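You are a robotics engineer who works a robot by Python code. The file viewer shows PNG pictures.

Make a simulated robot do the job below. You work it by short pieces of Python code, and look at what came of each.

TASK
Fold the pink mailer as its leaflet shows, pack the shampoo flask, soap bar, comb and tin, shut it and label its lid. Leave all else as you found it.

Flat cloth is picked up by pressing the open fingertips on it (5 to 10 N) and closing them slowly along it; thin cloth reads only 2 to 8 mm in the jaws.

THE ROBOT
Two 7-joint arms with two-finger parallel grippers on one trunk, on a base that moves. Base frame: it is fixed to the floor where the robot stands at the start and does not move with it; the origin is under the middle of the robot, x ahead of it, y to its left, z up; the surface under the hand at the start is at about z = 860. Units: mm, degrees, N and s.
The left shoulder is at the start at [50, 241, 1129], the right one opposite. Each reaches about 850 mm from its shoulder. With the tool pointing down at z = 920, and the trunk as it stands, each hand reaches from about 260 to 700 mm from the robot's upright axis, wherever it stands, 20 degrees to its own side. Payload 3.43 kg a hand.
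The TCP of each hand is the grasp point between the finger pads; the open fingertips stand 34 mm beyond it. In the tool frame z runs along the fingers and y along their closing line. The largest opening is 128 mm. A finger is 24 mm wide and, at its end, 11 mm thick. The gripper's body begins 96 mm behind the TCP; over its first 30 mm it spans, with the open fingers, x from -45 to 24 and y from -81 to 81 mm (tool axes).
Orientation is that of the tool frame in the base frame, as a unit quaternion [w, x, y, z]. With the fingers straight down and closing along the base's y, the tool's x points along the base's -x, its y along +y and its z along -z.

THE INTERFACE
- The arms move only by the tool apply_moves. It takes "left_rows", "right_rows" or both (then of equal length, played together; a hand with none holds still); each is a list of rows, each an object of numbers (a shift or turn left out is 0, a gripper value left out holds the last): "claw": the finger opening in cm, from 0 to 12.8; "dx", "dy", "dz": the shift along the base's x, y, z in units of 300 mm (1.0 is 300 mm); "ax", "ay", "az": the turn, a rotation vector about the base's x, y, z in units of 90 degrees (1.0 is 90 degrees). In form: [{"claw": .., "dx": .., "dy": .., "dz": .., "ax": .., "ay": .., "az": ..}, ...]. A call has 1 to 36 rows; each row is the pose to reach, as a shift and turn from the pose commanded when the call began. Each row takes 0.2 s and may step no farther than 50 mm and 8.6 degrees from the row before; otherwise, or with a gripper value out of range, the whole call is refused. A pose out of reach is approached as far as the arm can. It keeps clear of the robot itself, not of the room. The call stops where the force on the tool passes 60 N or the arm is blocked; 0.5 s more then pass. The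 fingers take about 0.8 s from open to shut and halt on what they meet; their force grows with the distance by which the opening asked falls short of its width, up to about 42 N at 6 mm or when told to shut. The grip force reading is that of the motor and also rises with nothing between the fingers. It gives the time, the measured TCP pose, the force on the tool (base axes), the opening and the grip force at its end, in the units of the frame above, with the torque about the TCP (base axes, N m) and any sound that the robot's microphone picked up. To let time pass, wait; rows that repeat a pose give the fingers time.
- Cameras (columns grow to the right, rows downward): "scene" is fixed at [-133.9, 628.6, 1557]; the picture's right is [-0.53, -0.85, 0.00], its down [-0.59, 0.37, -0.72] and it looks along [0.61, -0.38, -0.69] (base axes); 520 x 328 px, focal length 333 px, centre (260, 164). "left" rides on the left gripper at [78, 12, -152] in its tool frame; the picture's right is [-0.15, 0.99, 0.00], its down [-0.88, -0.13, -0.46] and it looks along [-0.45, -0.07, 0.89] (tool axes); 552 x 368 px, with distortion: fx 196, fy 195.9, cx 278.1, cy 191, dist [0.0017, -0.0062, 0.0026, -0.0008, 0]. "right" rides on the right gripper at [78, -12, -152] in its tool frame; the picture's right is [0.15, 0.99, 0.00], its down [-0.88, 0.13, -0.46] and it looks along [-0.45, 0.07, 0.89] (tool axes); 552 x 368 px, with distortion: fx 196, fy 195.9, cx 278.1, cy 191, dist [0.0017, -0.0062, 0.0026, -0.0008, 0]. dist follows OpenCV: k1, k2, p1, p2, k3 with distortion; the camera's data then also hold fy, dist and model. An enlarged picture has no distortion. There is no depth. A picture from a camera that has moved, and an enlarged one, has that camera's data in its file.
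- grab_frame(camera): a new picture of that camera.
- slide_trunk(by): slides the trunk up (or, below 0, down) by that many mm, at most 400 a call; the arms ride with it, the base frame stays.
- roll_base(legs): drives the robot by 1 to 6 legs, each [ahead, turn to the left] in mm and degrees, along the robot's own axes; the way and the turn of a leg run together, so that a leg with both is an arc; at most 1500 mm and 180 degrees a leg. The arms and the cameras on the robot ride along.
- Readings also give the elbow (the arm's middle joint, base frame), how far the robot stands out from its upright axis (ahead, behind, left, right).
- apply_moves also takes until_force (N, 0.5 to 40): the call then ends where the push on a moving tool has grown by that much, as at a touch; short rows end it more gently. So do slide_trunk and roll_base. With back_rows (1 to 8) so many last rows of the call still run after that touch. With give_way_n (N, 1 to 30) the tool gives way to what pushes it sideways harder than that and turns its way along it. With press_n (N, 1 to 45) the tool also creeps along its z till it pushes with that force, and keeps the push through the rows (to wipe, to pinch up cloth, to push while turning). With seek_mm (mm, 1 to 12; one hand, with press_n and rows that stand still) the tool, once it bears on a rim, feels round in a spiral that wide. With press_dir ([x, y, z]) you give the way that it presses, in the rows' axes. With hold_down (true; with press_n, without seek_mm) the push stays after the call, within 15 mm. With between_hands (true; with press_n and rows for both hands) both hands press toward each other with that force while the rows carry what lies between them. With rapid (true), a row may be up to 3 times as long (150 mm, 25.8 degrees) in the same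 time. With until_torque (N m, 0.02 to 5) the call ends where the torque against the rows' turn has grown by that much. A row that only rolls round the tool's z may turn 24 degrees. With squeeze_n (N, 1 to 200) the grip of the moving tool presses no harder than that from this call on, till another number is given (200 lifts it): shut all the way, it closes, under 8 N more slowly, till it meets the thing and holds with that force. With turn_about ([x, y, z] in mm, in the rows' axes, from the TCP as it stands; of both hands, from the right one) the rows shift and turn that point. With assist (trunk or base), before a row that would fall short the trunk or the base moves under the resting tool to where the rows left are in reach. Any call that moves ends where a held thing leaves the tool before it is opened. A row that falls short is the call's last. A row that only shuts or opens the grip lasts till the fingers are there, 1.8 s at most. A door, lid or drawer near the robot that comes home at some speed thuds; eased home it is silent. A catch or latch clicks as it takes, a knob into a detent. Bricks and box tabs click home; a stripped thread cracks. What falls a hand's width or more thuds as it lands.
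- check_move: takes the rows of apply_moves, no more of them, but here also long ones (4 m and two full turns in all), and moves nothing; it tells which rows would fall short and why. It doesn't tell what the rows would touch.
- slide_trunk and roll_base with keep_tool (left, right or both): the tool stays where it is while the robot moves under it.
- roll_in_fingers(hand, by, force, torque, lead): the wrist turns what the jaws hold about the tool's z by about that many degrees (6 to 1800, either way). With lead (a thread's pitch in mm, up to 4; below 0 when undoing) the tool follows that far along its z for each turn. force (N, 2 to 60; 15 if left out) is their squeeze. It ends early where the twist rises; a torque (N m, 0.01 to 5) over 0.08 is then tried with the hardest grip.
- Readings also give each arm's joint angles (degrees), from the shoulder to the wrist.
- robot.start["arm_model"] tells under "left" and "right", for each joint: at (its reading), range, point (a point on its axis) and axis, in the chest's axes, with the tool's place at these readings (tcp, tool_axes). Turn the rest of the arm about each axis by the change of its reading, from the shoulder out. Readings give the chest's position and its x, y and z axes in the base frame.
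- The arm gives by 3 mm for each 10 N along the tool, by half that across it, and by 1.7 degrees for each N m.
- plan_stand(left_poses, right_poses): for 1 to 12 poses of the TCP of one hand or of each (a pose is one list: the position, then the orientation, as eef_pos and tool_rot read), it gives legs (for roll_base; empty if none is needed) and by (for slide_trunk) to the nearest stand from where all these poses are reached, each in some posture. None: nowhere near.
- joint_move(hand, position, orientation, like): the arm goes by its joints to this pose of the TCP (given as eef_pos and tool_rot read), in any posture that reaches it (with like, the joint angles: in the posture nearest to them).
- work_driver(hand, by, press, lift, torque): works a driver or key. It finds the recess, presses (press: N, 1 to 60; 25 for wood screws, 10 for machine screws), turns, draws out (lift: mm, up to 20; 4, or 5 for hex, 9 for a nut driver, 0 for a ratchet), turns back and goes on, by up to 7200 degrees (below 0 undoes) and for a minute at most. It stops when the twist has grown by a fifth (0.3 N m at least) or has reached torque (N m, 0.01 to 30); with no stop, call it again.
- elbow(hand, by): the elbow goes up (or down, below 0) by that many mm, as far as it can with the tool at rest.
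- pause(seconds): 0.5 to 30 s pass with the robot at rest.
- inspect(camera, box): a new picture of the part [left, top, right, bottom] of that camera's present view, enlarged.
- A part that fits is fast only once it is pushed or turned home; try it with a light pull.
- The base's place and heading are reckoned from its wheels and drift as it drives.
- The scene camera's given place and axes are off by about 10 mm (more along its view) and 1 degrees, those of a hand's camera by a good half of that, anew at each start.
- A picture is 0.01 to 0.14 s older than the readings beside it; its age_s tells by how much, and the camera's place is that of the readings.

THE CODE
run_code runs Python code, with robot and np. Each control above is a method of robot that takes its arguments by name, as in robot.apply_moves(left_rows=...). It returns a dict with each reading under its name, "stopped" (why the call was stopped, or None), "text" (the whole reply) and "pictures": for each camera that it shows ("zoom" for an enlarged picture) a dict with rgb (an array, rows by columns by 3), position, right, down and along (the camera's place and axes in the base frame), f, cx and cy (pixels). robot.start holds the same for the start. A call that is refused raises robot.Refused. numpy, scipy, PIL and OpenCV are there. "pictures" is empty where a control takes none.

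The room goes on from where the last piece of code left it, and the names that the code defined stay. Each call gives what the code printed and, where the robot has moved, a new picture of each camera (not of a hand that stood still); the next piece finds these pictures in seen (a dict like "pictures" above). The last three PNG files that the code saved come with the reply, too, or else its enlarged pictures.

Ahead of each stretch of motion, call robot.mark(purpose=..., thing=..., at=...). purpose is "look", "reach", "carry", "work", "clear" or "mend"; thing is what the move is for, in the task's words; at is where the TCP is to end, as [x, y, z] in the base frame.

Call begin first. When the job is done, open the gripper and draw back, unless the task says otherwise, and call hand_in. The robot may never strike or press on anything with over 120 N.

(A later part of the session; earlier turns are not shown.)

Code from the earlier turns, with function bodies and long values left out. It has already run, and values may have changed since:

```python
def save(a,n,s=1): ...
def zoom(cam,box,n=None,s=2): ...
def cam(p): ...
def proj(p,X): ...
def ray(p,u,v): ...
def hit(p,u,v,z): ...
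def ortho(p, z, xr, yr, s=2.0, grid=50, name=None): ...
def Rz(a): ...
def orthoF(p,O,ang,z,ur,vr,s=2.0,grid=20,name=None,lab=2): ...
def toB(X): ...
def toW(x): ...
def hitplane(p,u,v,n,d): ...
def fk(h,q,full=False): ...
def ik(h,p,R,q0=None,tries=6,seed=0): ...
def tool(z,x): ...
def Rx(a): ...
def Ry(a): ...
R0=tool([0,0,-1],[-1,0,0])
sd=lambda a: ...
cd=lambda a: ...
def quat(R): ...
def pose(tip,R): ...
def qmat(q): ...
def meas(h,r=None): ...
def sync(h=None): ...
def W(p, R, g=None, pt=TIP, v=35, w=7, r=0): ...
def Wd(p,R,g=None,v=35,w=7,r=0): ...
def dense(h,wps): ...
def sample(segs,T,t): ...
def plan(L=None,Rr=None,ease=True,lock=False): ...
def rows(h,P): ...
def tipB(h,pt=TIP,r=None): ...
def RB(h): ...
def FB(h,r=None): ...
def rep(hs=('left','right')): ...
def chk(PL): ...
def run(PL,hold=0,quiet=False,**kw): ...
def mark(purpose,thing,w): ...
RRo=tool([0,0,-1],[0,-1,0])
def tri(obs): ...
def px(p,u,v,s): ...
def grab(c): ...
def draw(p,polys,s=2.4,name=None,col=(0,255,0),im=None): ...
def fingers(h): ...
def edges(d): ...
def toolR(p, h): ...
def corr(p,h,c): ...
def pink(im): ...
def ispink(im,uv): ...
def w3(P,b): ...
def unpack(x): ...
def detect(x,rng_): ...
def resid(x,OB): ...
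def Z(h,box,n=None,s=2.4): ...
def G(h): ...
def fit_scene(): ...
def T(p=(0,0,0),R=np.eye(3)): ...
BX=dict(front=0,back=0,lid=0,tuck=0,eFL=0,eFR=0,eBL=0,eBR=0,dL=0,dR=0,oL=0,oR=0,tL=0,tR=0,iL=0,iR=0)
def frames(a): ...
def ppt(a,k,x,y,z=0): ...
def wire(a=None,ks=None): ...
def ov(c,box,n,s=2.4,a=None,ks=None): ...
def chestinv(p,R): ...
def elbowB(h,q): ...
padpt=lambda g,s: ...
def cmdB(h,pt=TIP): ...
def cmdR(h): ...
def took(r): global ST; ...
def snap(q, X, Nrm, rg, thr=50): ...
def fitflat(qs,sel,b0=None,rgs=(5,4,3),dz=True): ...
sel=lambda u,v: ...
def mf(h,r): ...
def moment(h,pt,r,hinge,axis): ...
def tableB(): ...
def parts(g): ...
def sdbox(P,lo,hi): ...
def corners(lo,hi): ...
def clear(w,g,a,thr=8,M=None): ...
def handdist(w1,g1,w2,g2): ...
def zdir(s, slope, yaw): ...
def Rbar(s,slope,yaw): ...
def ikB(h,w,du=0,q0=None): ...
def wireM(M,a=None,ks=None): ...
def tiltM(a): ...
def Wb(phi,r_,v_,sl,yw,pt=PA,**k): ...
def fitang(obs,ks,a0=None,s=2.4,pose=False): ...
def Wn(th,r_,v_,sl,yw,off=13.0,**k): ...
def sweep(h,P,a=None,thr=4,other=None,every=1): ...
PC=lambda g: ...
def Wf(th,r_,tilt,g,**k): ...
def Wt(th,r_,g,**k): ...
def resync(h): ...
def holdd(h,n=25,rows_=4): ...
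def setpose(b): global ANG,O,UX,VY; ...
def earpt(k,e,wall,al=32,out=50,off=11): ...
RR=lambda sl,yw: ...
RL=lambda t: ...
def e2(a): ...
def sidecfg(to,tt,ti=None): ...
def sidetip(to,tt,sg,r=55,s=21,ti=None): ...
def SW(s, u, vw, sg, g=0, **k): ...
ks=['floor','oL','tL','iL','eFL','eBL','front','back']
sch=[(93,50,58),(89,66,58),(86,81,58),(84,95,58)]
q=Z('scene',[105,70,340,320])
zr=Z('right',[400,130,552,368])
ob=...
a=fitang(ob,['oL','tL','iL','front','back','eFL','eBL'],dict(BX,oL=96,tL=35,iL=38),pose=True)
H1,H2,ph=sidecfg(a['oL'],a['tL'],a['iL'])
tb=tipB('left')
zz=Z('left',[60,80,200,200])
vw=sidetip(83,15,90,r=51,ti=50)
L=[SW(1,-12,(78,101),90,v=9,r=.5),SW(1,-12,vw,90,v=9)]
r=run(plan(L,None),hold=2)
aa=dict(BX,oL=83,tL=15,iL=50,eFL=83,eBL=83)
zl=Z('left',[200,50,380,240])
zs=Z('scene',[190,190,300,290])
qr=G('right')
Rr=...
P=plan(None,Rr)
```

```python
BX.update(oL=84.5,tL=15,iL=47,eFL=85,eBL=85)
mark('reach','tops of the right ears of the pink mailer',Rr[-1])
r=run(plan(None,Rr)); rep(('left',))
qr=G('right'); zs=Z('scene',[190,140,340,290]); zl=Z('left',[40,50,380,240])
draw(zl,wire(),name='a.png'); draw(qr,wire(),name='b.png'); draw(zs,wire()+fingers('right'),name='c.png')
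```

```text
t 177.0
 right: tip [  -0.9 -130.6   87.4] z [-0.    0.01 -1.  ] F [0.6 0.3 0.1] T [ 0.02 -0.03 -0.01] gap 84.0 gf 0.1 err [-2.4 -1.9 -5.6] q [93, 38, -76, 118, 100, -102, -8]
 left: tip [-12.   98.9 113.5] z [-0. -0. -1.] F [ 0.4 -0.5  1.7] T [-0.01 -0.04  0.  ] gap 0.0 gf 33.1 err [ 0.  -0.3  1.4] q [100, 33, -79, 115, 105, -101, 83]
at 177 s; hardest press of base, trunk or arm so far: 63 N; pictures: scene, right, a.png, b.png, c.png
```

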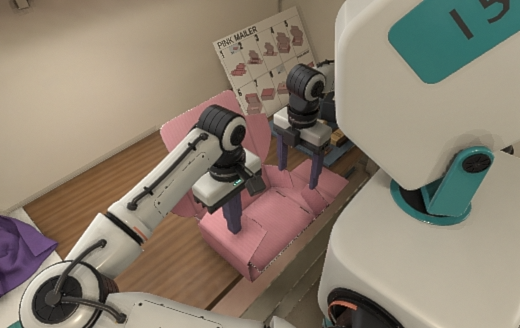

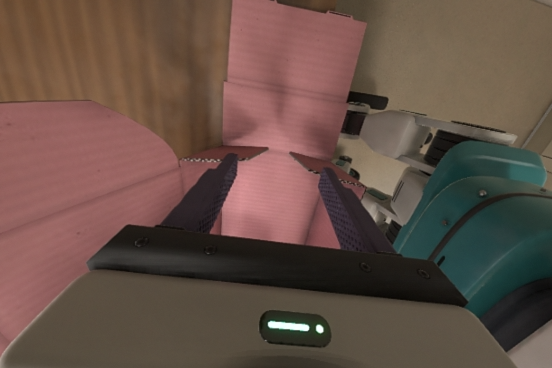

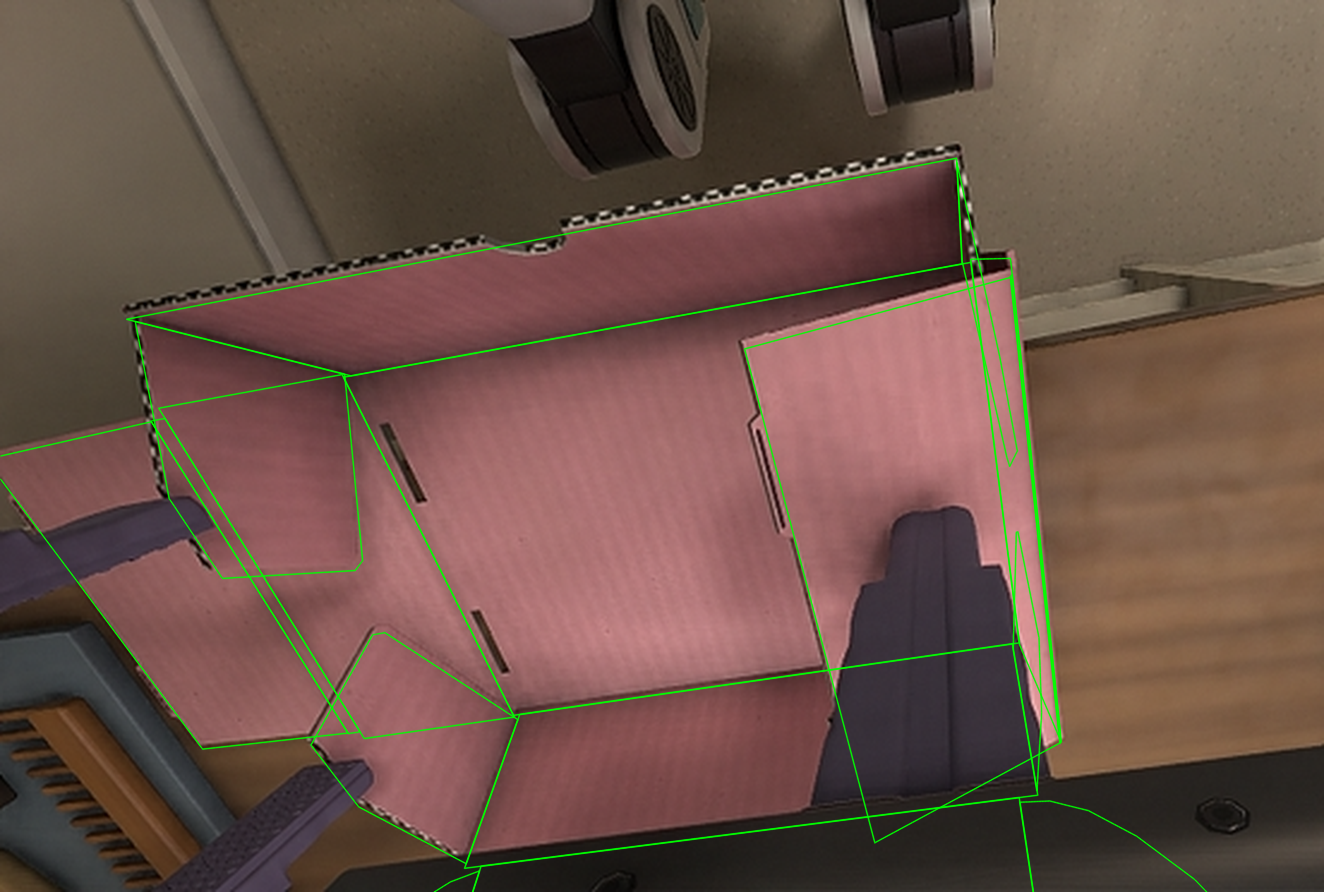

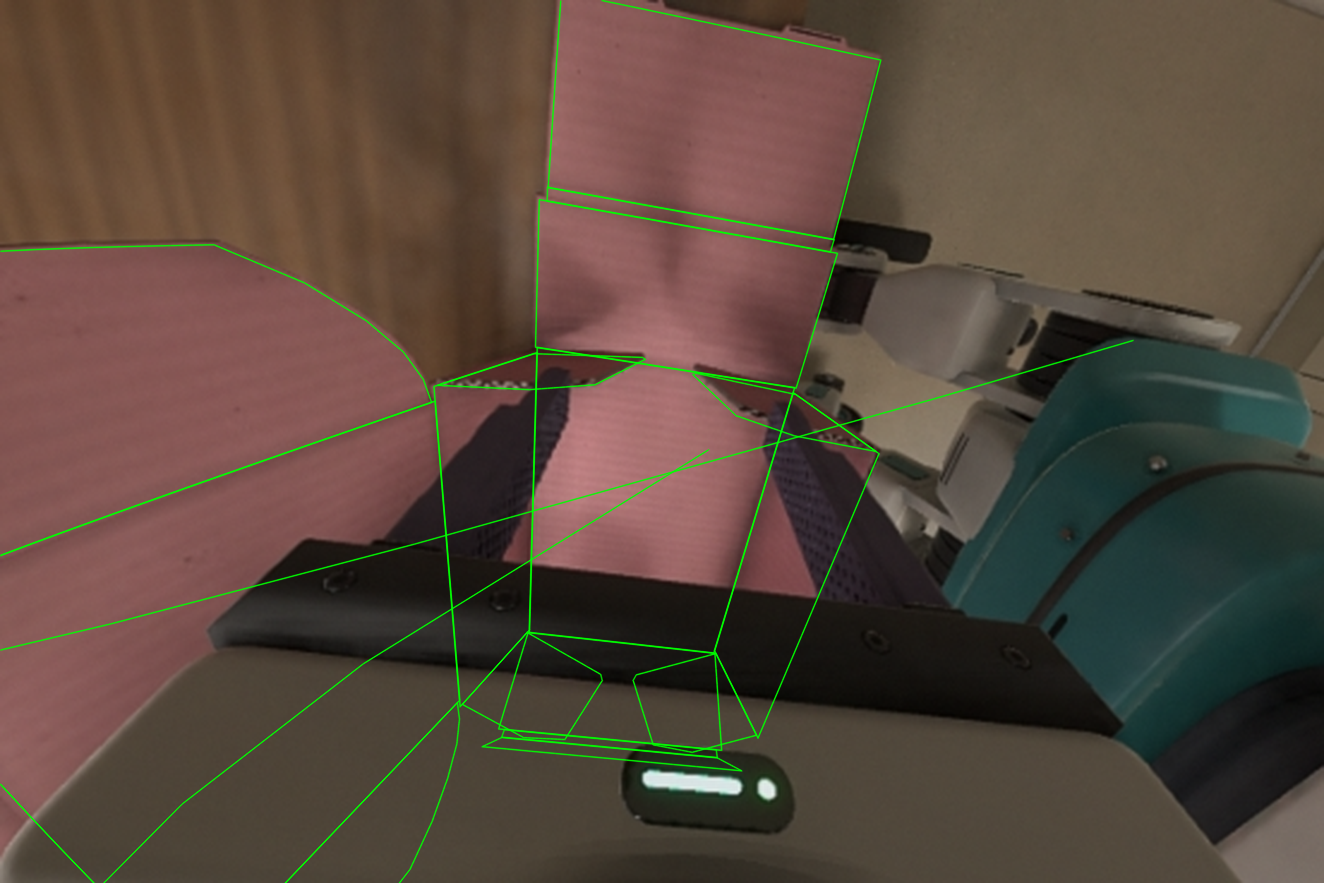

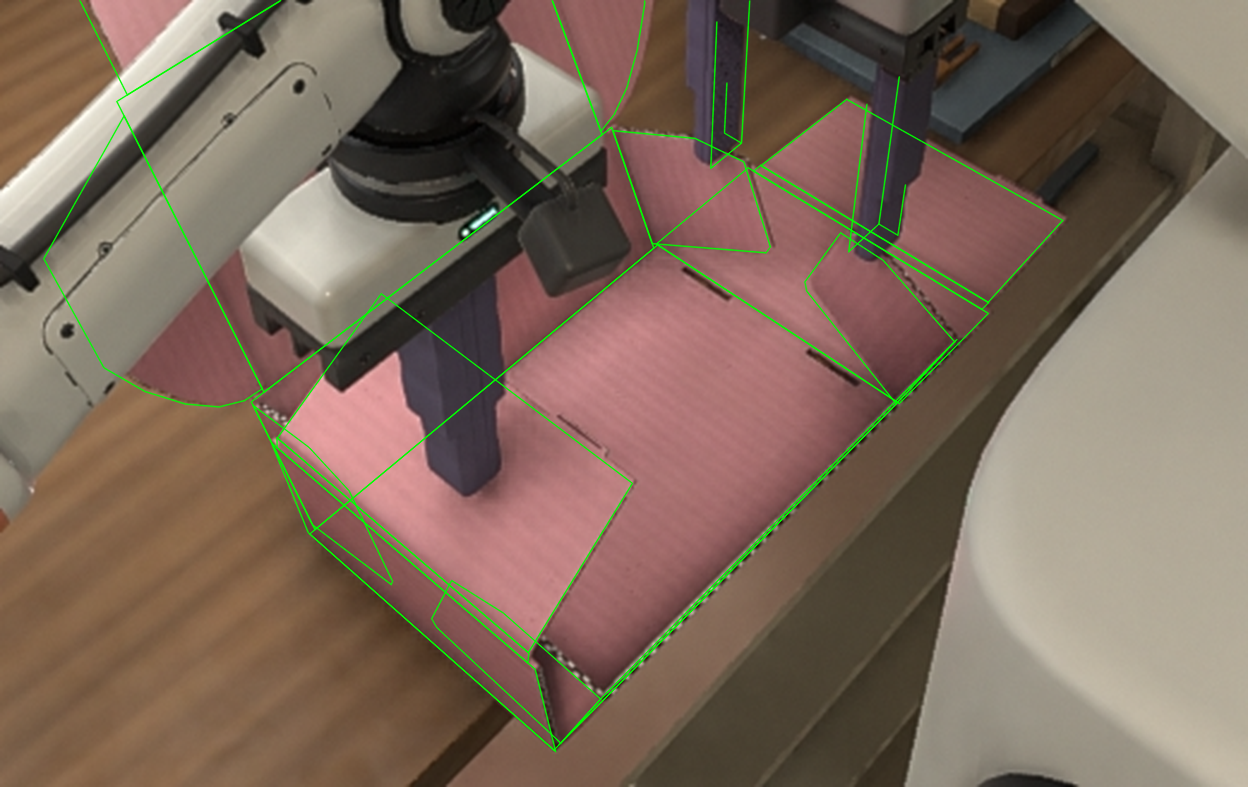

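```python
sync('right')
def earw(th,gap):
    al=th-62.2; uc=gap/2+8
    return .8+(90-(79-uc)*sd(al))/cd(al)-3
ths=np.r_[69,69.5,np.linspace(71,88.5,12),88.5]
gaps=np.interp(ths,[69,75,81,88.5],[83,58,35,9.5])
gl=np.r_[gaps[2:],gaps[-1],gaps[-1]]; gl[0]=80; gl[1]=np.minimum(gl[1],gl[0]-4)
ws=[W((0,-130.5,earw(t,g)-.3),RRo,None) for t,g in zip(ths,gaps)]
print([(round(t,1),round(g),round(earw(t,g),1)) for t,g in zip(ths,gaps)],gl.round())
PL={'right':[(w['p'],w['R'],float(g)) for w,g in zip(ws,gl)]}
mark('work','ears of the pink mailer: press front and back walls upright',ws[-1])
r=run(PL,hold=2); print(mf('right',r)); rep(('left',))
aa=dict(BX,front=88,back=88)
qr=G('right'); zs=Z('scene',[190,140,340,290]); zl=Z('left',[40,50,380,240])
draw(zl,wire(aa),name='a.png'); draw(qr,wire(aa),name='b.png'); draw(zs,wire(aa)+fingers('right'),name='c.png')
```

```text
[(np.float64(69.0), 83, np.float64(84.9)), (np.float64(69.5), 81, np.float64(84.6)), (np.float64(71.0), 75, np.float64(83.7)), (np.float64(72.6), 68, np.float64(82.5)), (np.float64(74.2), 61, np.float64(81.3)), (np.float64(75.8), 55, np.float64(79.9)), (np.float64(77.4), 49, np.float64(78.4)), (np.float64(79.0), 43, np.float64(76.9)), (np.float64(80.5), 37, np.float64(75.2)), (np.float64(82.1), 31, np.float64(73.4)), (np.float64(83.7), 26, np.float64(71.6)), (np.float64(85.3), 20, np.float64(69.7)), (np.float64(86.9), 15, np.float64(67.6)), (np.float64(88.5), 10, np.float64(65.4)), (np.float64(88.5), 10, np.float64(65.4))] [80. 68. 61. 55. 49. 43. 37. 31. 26. 20. 15. 10. 10. 10. 10.]
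t 180.5
 right: tip [ 1.000e-01 -1.297e+02  6.650e+01] z [-0. -0. -1.] F [ 0.2 -0.7 -0.3] T [ 0.02  0.02 -0.02] gap 9.8 gf 0.1 err [0.1 0.9 1.4] q [91, 38, -78, 118, 97, -101, -7]
[ 0.04 -0.08  0.08]
 left: tip [-12.1  99.  113.2] z [-0. -0. -1.] F [0.1 0.7 0.9] T [-0.04  0.05  0.04] gap 0.0 gf 32.7 err [-0.1 -0.3  1.1] q [100, 33, -79, 115, 105, -101, 83]
at 181 s; hardest press of base, trunk or arm so far: 63 N; pictures: scene, right, a.png, b.png, c.png
```

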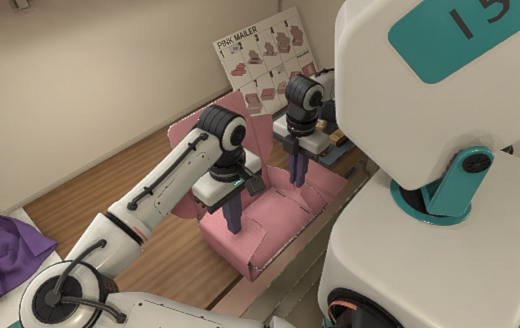

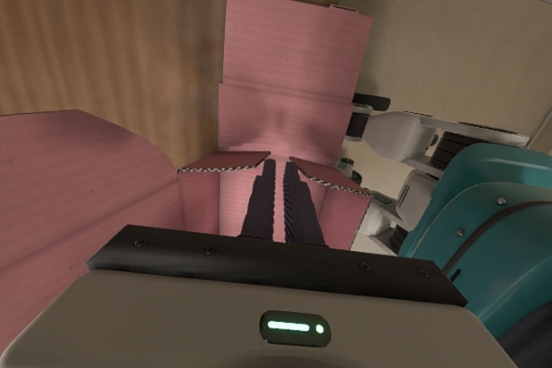

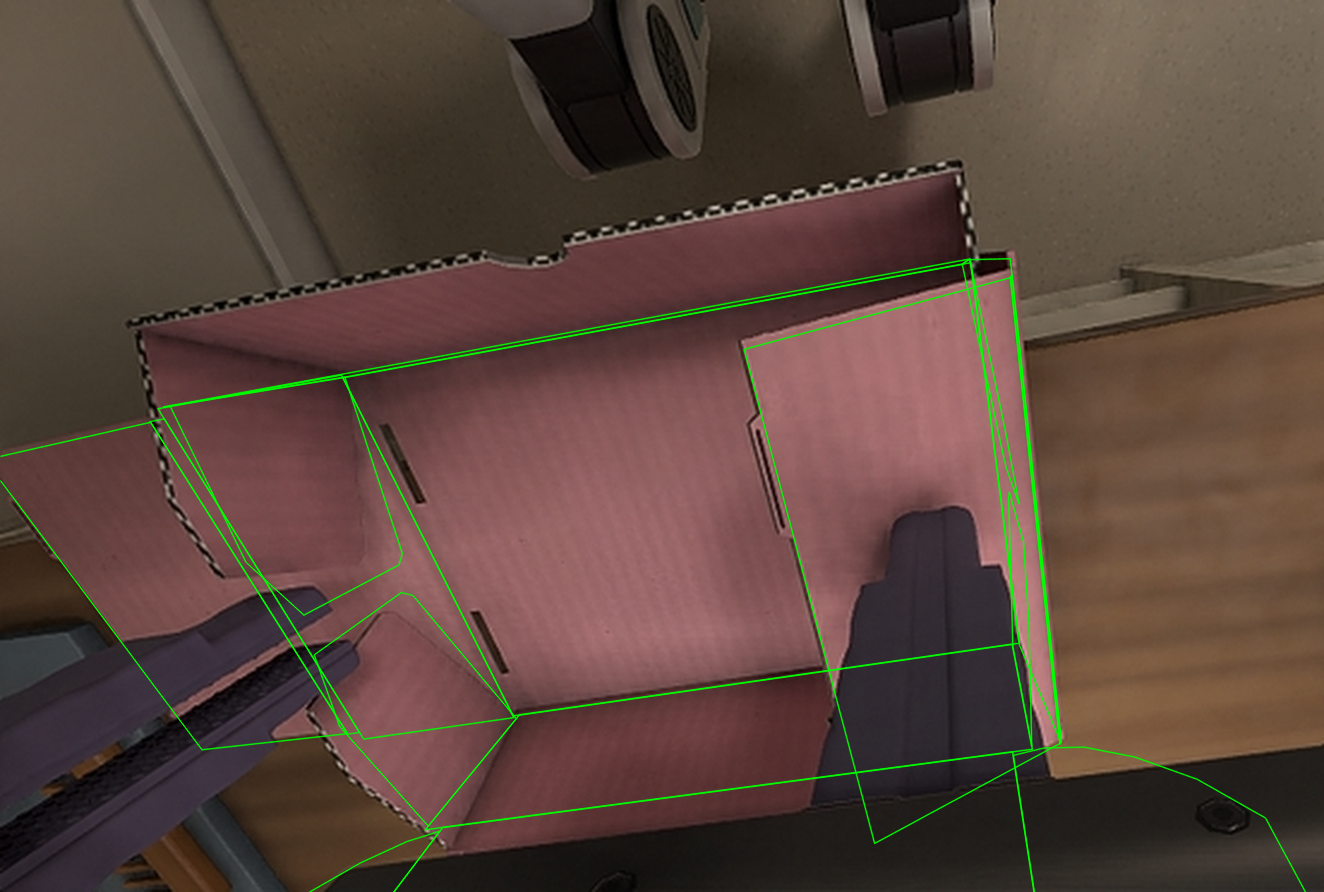

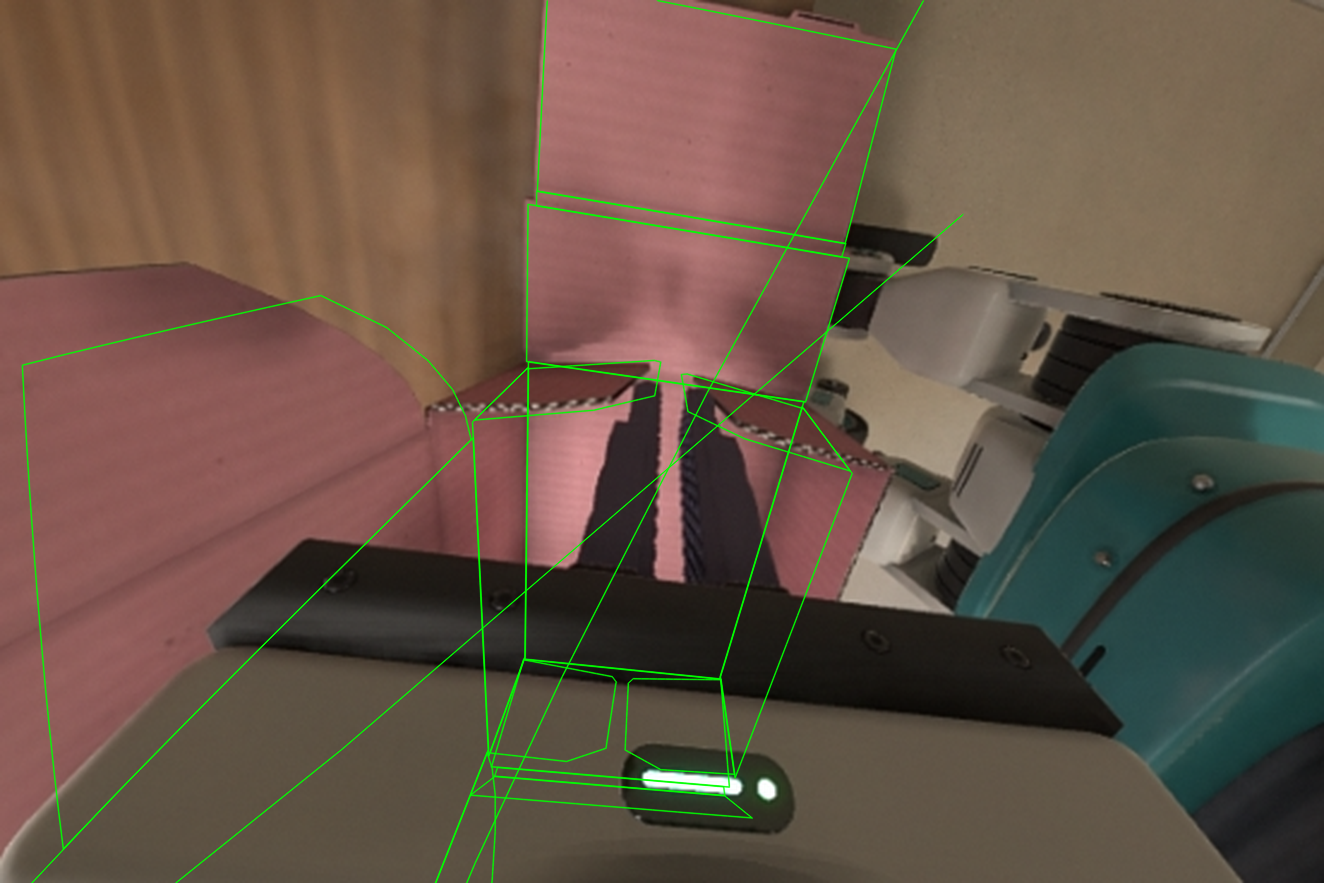

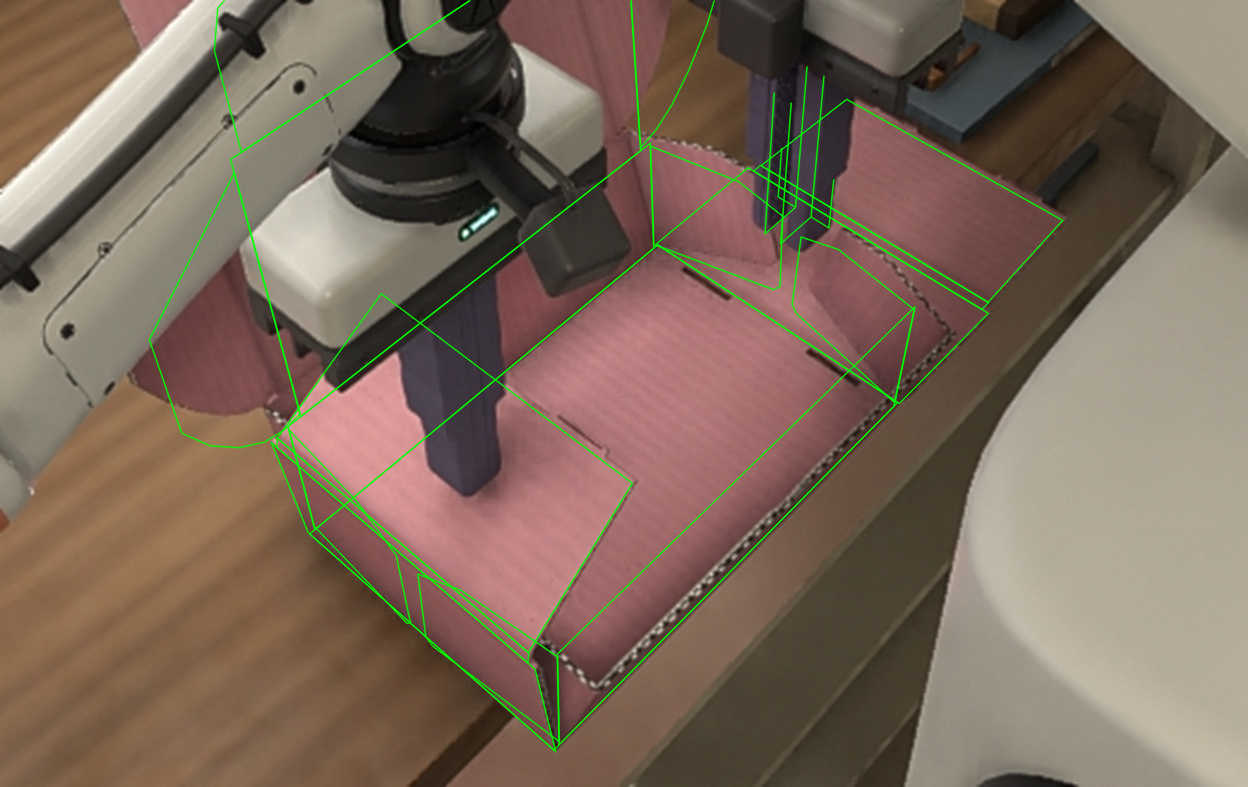

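```python
ob=[(zl,130,324,'front',-77.2,-119.3),(zl,961,164,'front',-77.2,119.3),(zl,222,575,'eFR',-59,-74.7),(zl,311,708,'eBR',59,-74.7),(zl,446,846,'back',77,-119.3),
    (qr,430,409,'back',77,-119.3),(qr,892,468,'front',-77.2,-119.3),(qr,613,401,'eBR',59,-74.7),(qr,722,415,'eFR',-59,-74.7),(zs,597,686,'front',-77.2,119.3),(zs,951,333,'front',-77.2,-119.3),(zs,630,133,'back',77,-119.3),
    (zl,346,376,'floor',-78.2,-118.5),(zl,515,716,'floor',78.2,-118.5)]
a=fitang(ob,['front','back','eFR','eBR'],dict(BX,front=73,back=74),pose=True)
a=fitang(ob,['front','back','eFR','eBR'],dict(BX,front=73,back=74))
BX.update(a)
for k,s in(('eFR',-1),('eBR',1)): print(ppt(BX,k,s*72,-50).round(1),ppt(BX,k,s*59,-74.7).round(1))
zz=Z('right',[170,120,390,230]); draw(zz,[],name='a.png'); draw(zz,wire(BX,['eFR','eBR']),name='b.png')
```

```text
{'front': 73.4, 'back': 74.9, 'eFR': 78.0, 'eBR': 78.3} [-1.2 -0.8  0. ] [4.2 3.1 4.4 1.7 4.7 2.5 3.  2.6 7.1 1.2 0.4 1.8 1.8 2.9]
{'front': 72.5, 'back': 75.8, 'eFR': 77.7, 'eBR': 77.3}  [3.2 2.5 4.5 1.2 4.8 3.1 3.6 2.2 7.6 2.  0.6 2.1 3.6 3.1]
[ -54.  -130.    84.1] [ -27.1 -135.2   79. ]
[  49.4 -130.3   82.6] [  22.8 -135.7   75.9]
at 181 s; hardest press of base, trunk or arm so far: 63 N; pictures: a.png, b.png
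```

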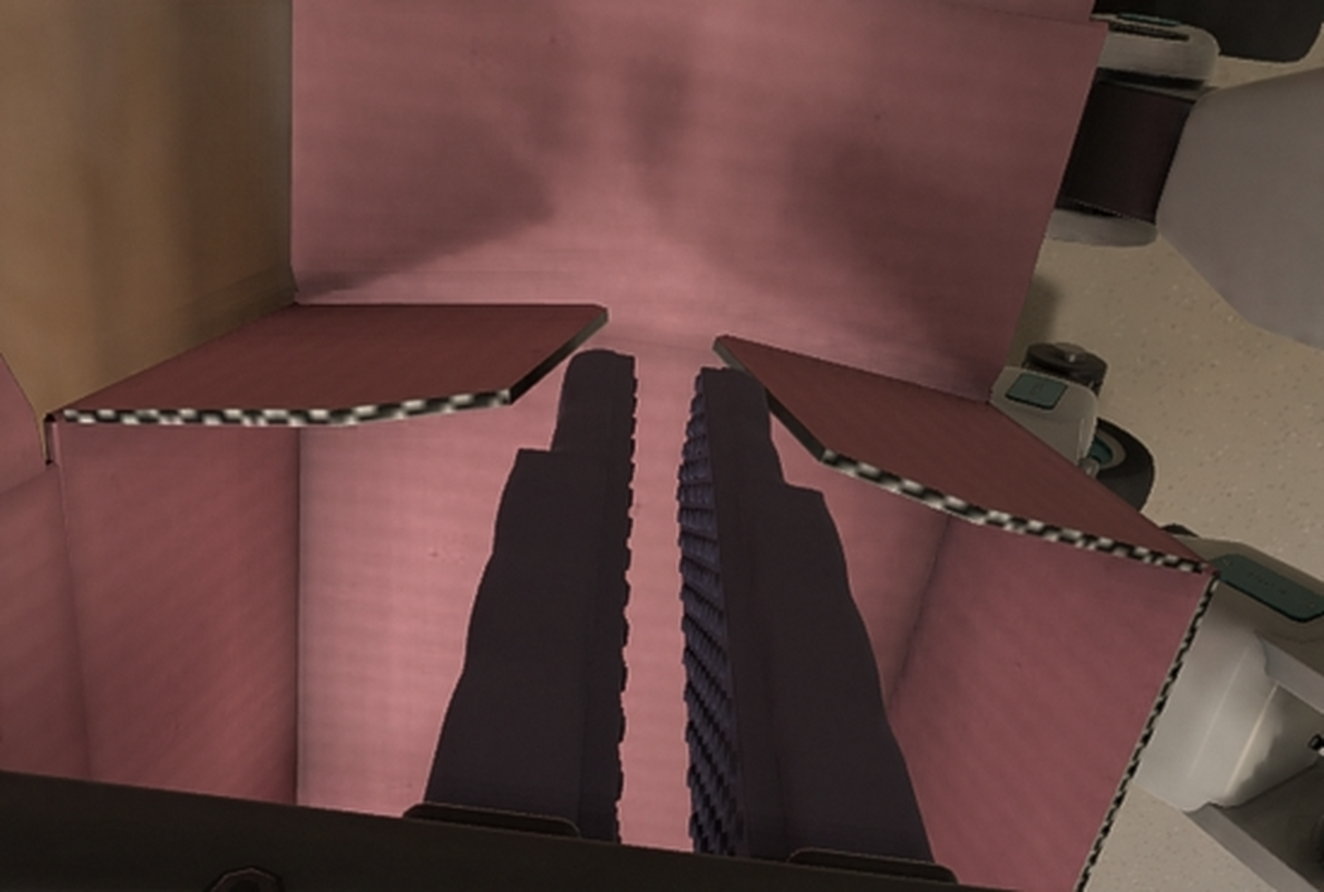

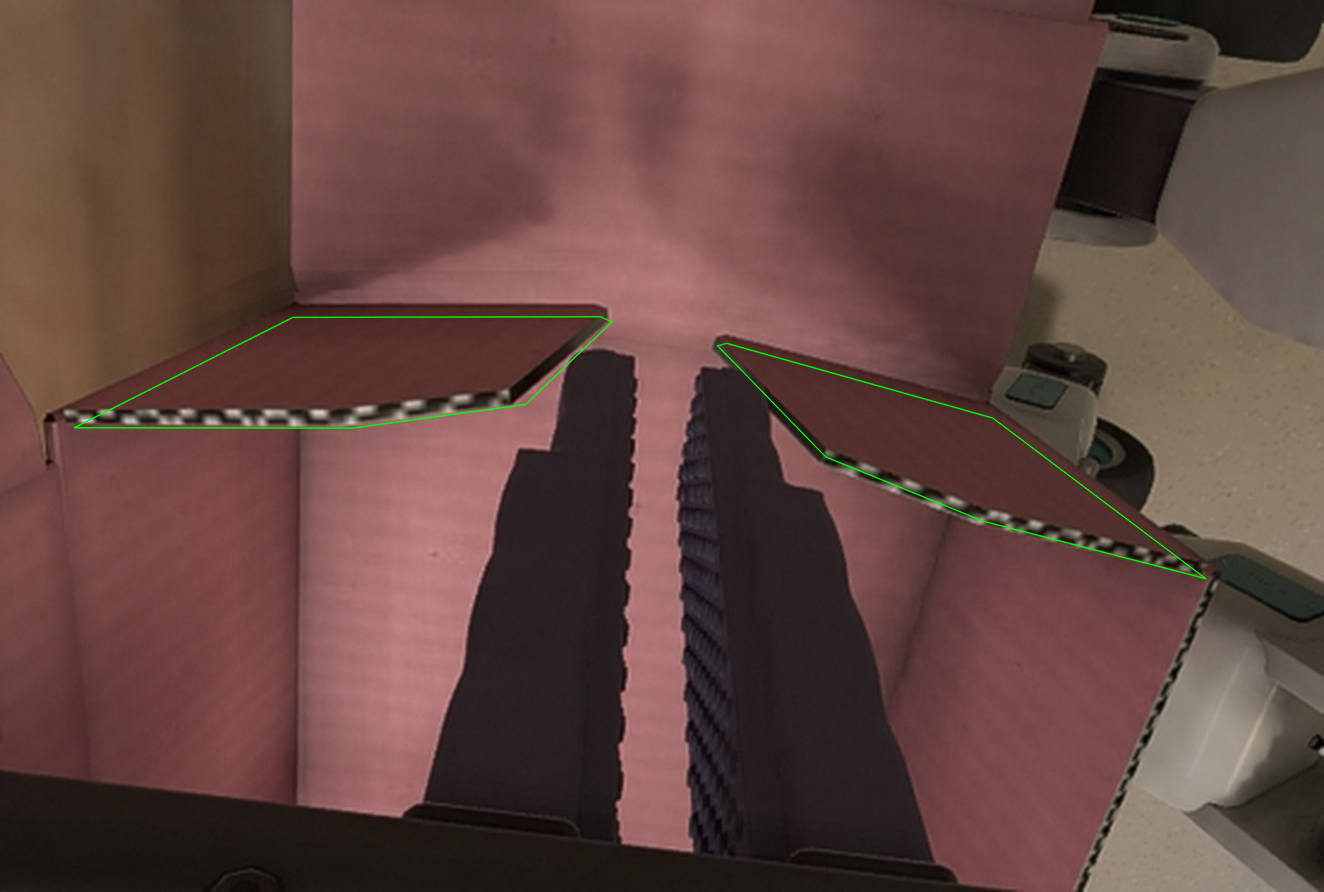

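```python
sync('right')
seq=[(74,10),(83,10),(90,30),(93,64),(93,94),(92,94),(91,94),(90,94)]
ws=[W((-1.5,-131,w),RRo) for w,g in seq]
mark('mend','ears of the pink mailer: take their top corners anew',W((-1.5,-131,84),RRo))
r=run({'right':[(w['p'],w['R'],float(g)) for w,(_,g) in zip(ws,seq)]},quiet=True)
ws=[W((-1.5,-131,w),RRo) for w in (88,86,84.5,83,81.5,80)]
r=run({'right':[(w['p'],w['R'],94.) for w in ws]},until_force=3)
zz=Z('right',[150,110,410,240]); draw(zz,wire(BX,['eFR','eBR']),name='b.png')
zl=Z('left',[40,50,380,240]); draw(zl,wire(),name='a.png')
```

```text
>> stopped in row 5 (right hand): the force on the tool changed by as much as was asked; the commanded pose now lies on the row's line, as far along as the tool got 
t 184.3
 right: tip [  -1.  -132.1   84.2] z [-0. -0. -1.] F [ 0.2 -0.3  0.4] T [-0.01  0.02  0.03] gap 93.7 gf 0.2 err [0. 0. 0.] q [94, 38, -78, 118, 100, -101, -7]
at 184 s; hardest press of base, trunk or arm so far: 63 N; pictures: scene, right, b.png, a.png
```

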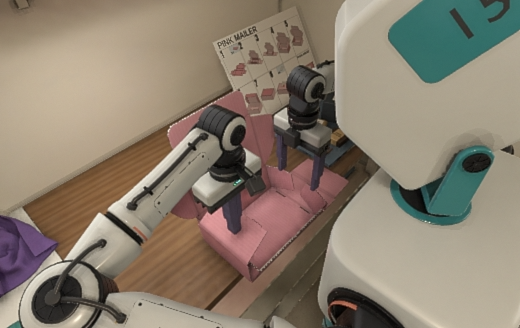

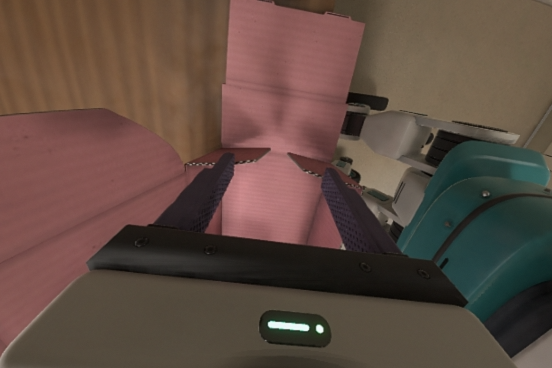

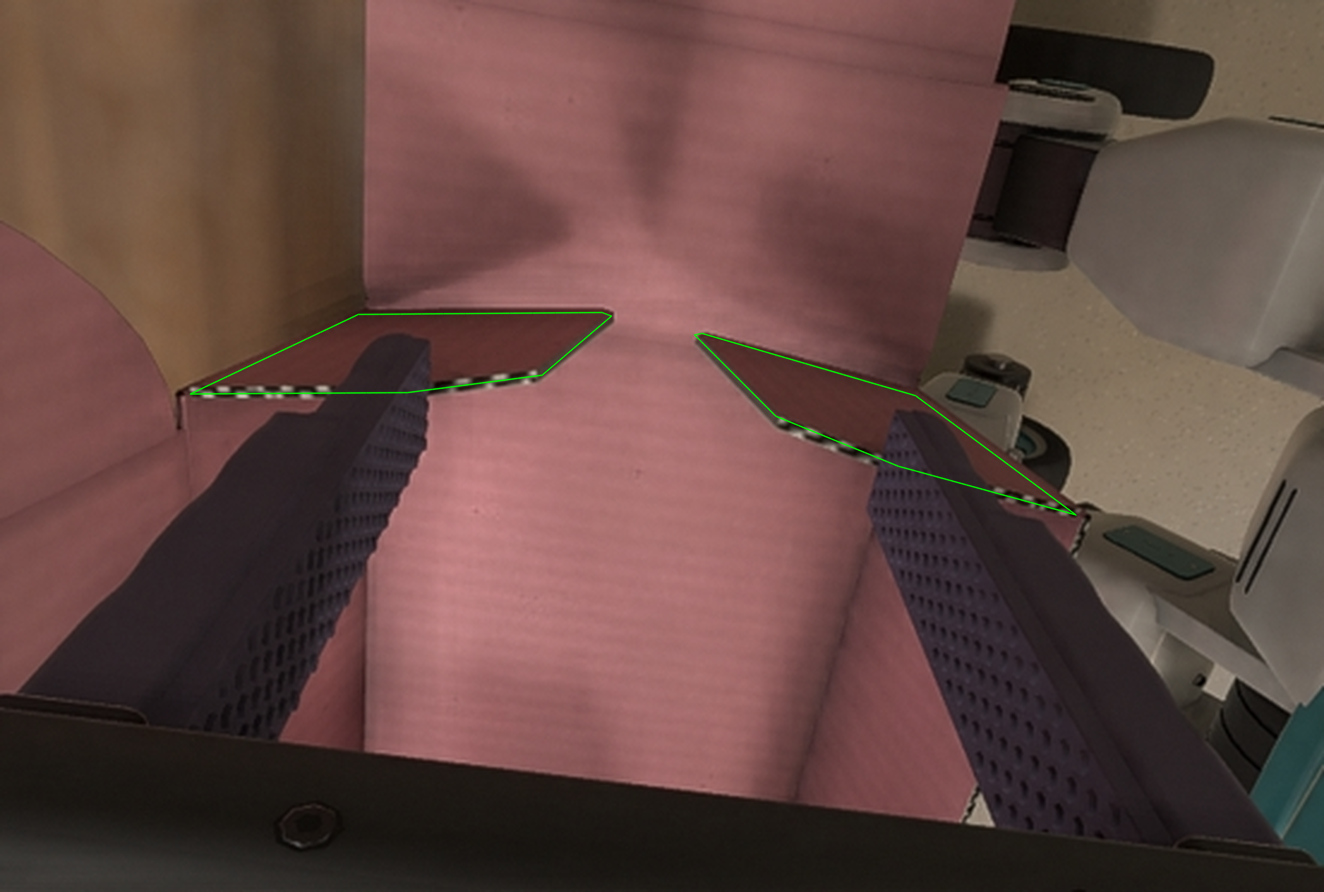

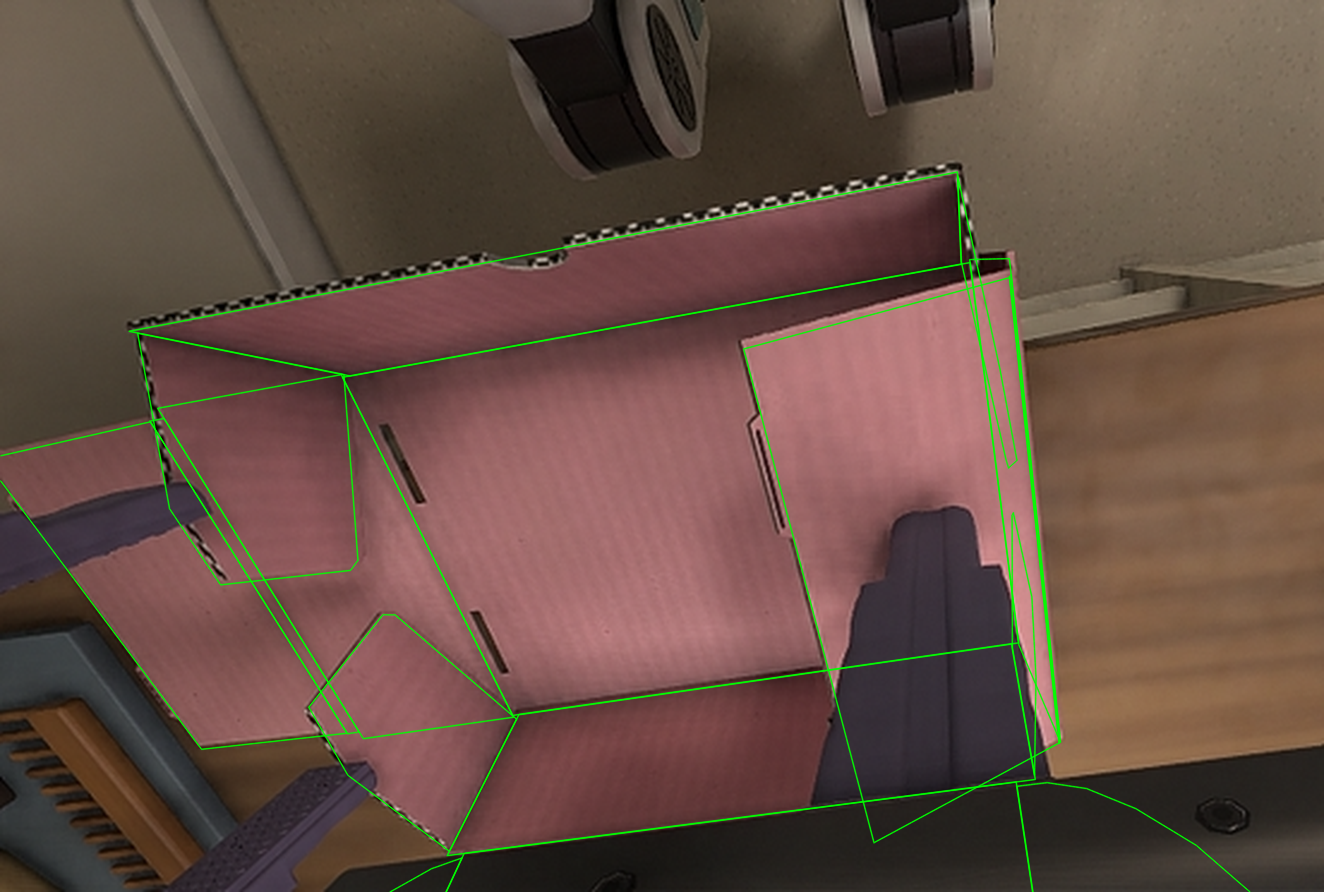

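```python
def Apt(th,e=78): return 79+72*cd(th)-50*sd(e)*sd(th), .8+72*sd(th)+50*sd(e)*cd(th)
ths=np.r_[73,73.5,np.linspace(74.8,88.5,11)]
seq=[(Apt(t)[1]-(2.2 if i==0 else 3.4),min(94,2*(Apt(t)[0]-5.3))) for i,t in enumerate(ths)]
print(np.round(seq,1).tolist())
ws=[W((-1+min(1,i/6),-131.5,w),RRo) for i,(w,g) in enumerate(seq)]
mark('work','ears of the pink mailer: press front and back walls upright',ws[-1])
r=run({'right':[(w['p'],w['R'],float(g)) for w,(_,g) in zip(ws,seq)]},hold=2); print(mf('right',r)); rep(('left',))
aa=dict(BX,front=88,back=88)
qr=G('right'); zs=Z('scene',[190,140,340,290]); zl=Z('left',[40,50,380,240])
draw(zl,wire(aa),name='a.png'); draw(qr,wire(aa),name='b.png'); draw(zs,wire(aa)+fingers('right'),name='c.png')
```

```text
[[81.8, 94.0], [80.3, 94.0], [79.7, 90.8], [79.0, 86.8], [78.3, 83.0], [77.5, 79.1], [76.6, 75.3], [75.7, 71.5], [74.8, 67.8], [73.8, 64.1], [72.8, 60.5], [71.8, 56.9], [70.7, 53.4]]
t 187.9
 right: tip [   1.9 -130.2   76.3] z [ 0.01  0.   -1.  ] F [ 3.3 -2.2 10.6] T [-0.07  0.07  0.06] gap 52.8 gf 0.1 err [1.6 1.3 5.6] q [93, 38, -79, 118, 98, -100, -7]
[ 2.36 -2.03 10.56]
 left: tip [-12.5  99.  113.8] z [-0. -0. -1.] F [1.2 0.7 1.8] T [-0.03 -0.01 -0.01] gap 0.0 gf 32.8 err [-0.5 -0.3  1.7] q [100, 33, -79, 115, 104, -101, 83]
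at 188 s; hardest press of base, trunk or arm so far: 63 N; pictures: scene, right, a.png, b.png, c.png
```

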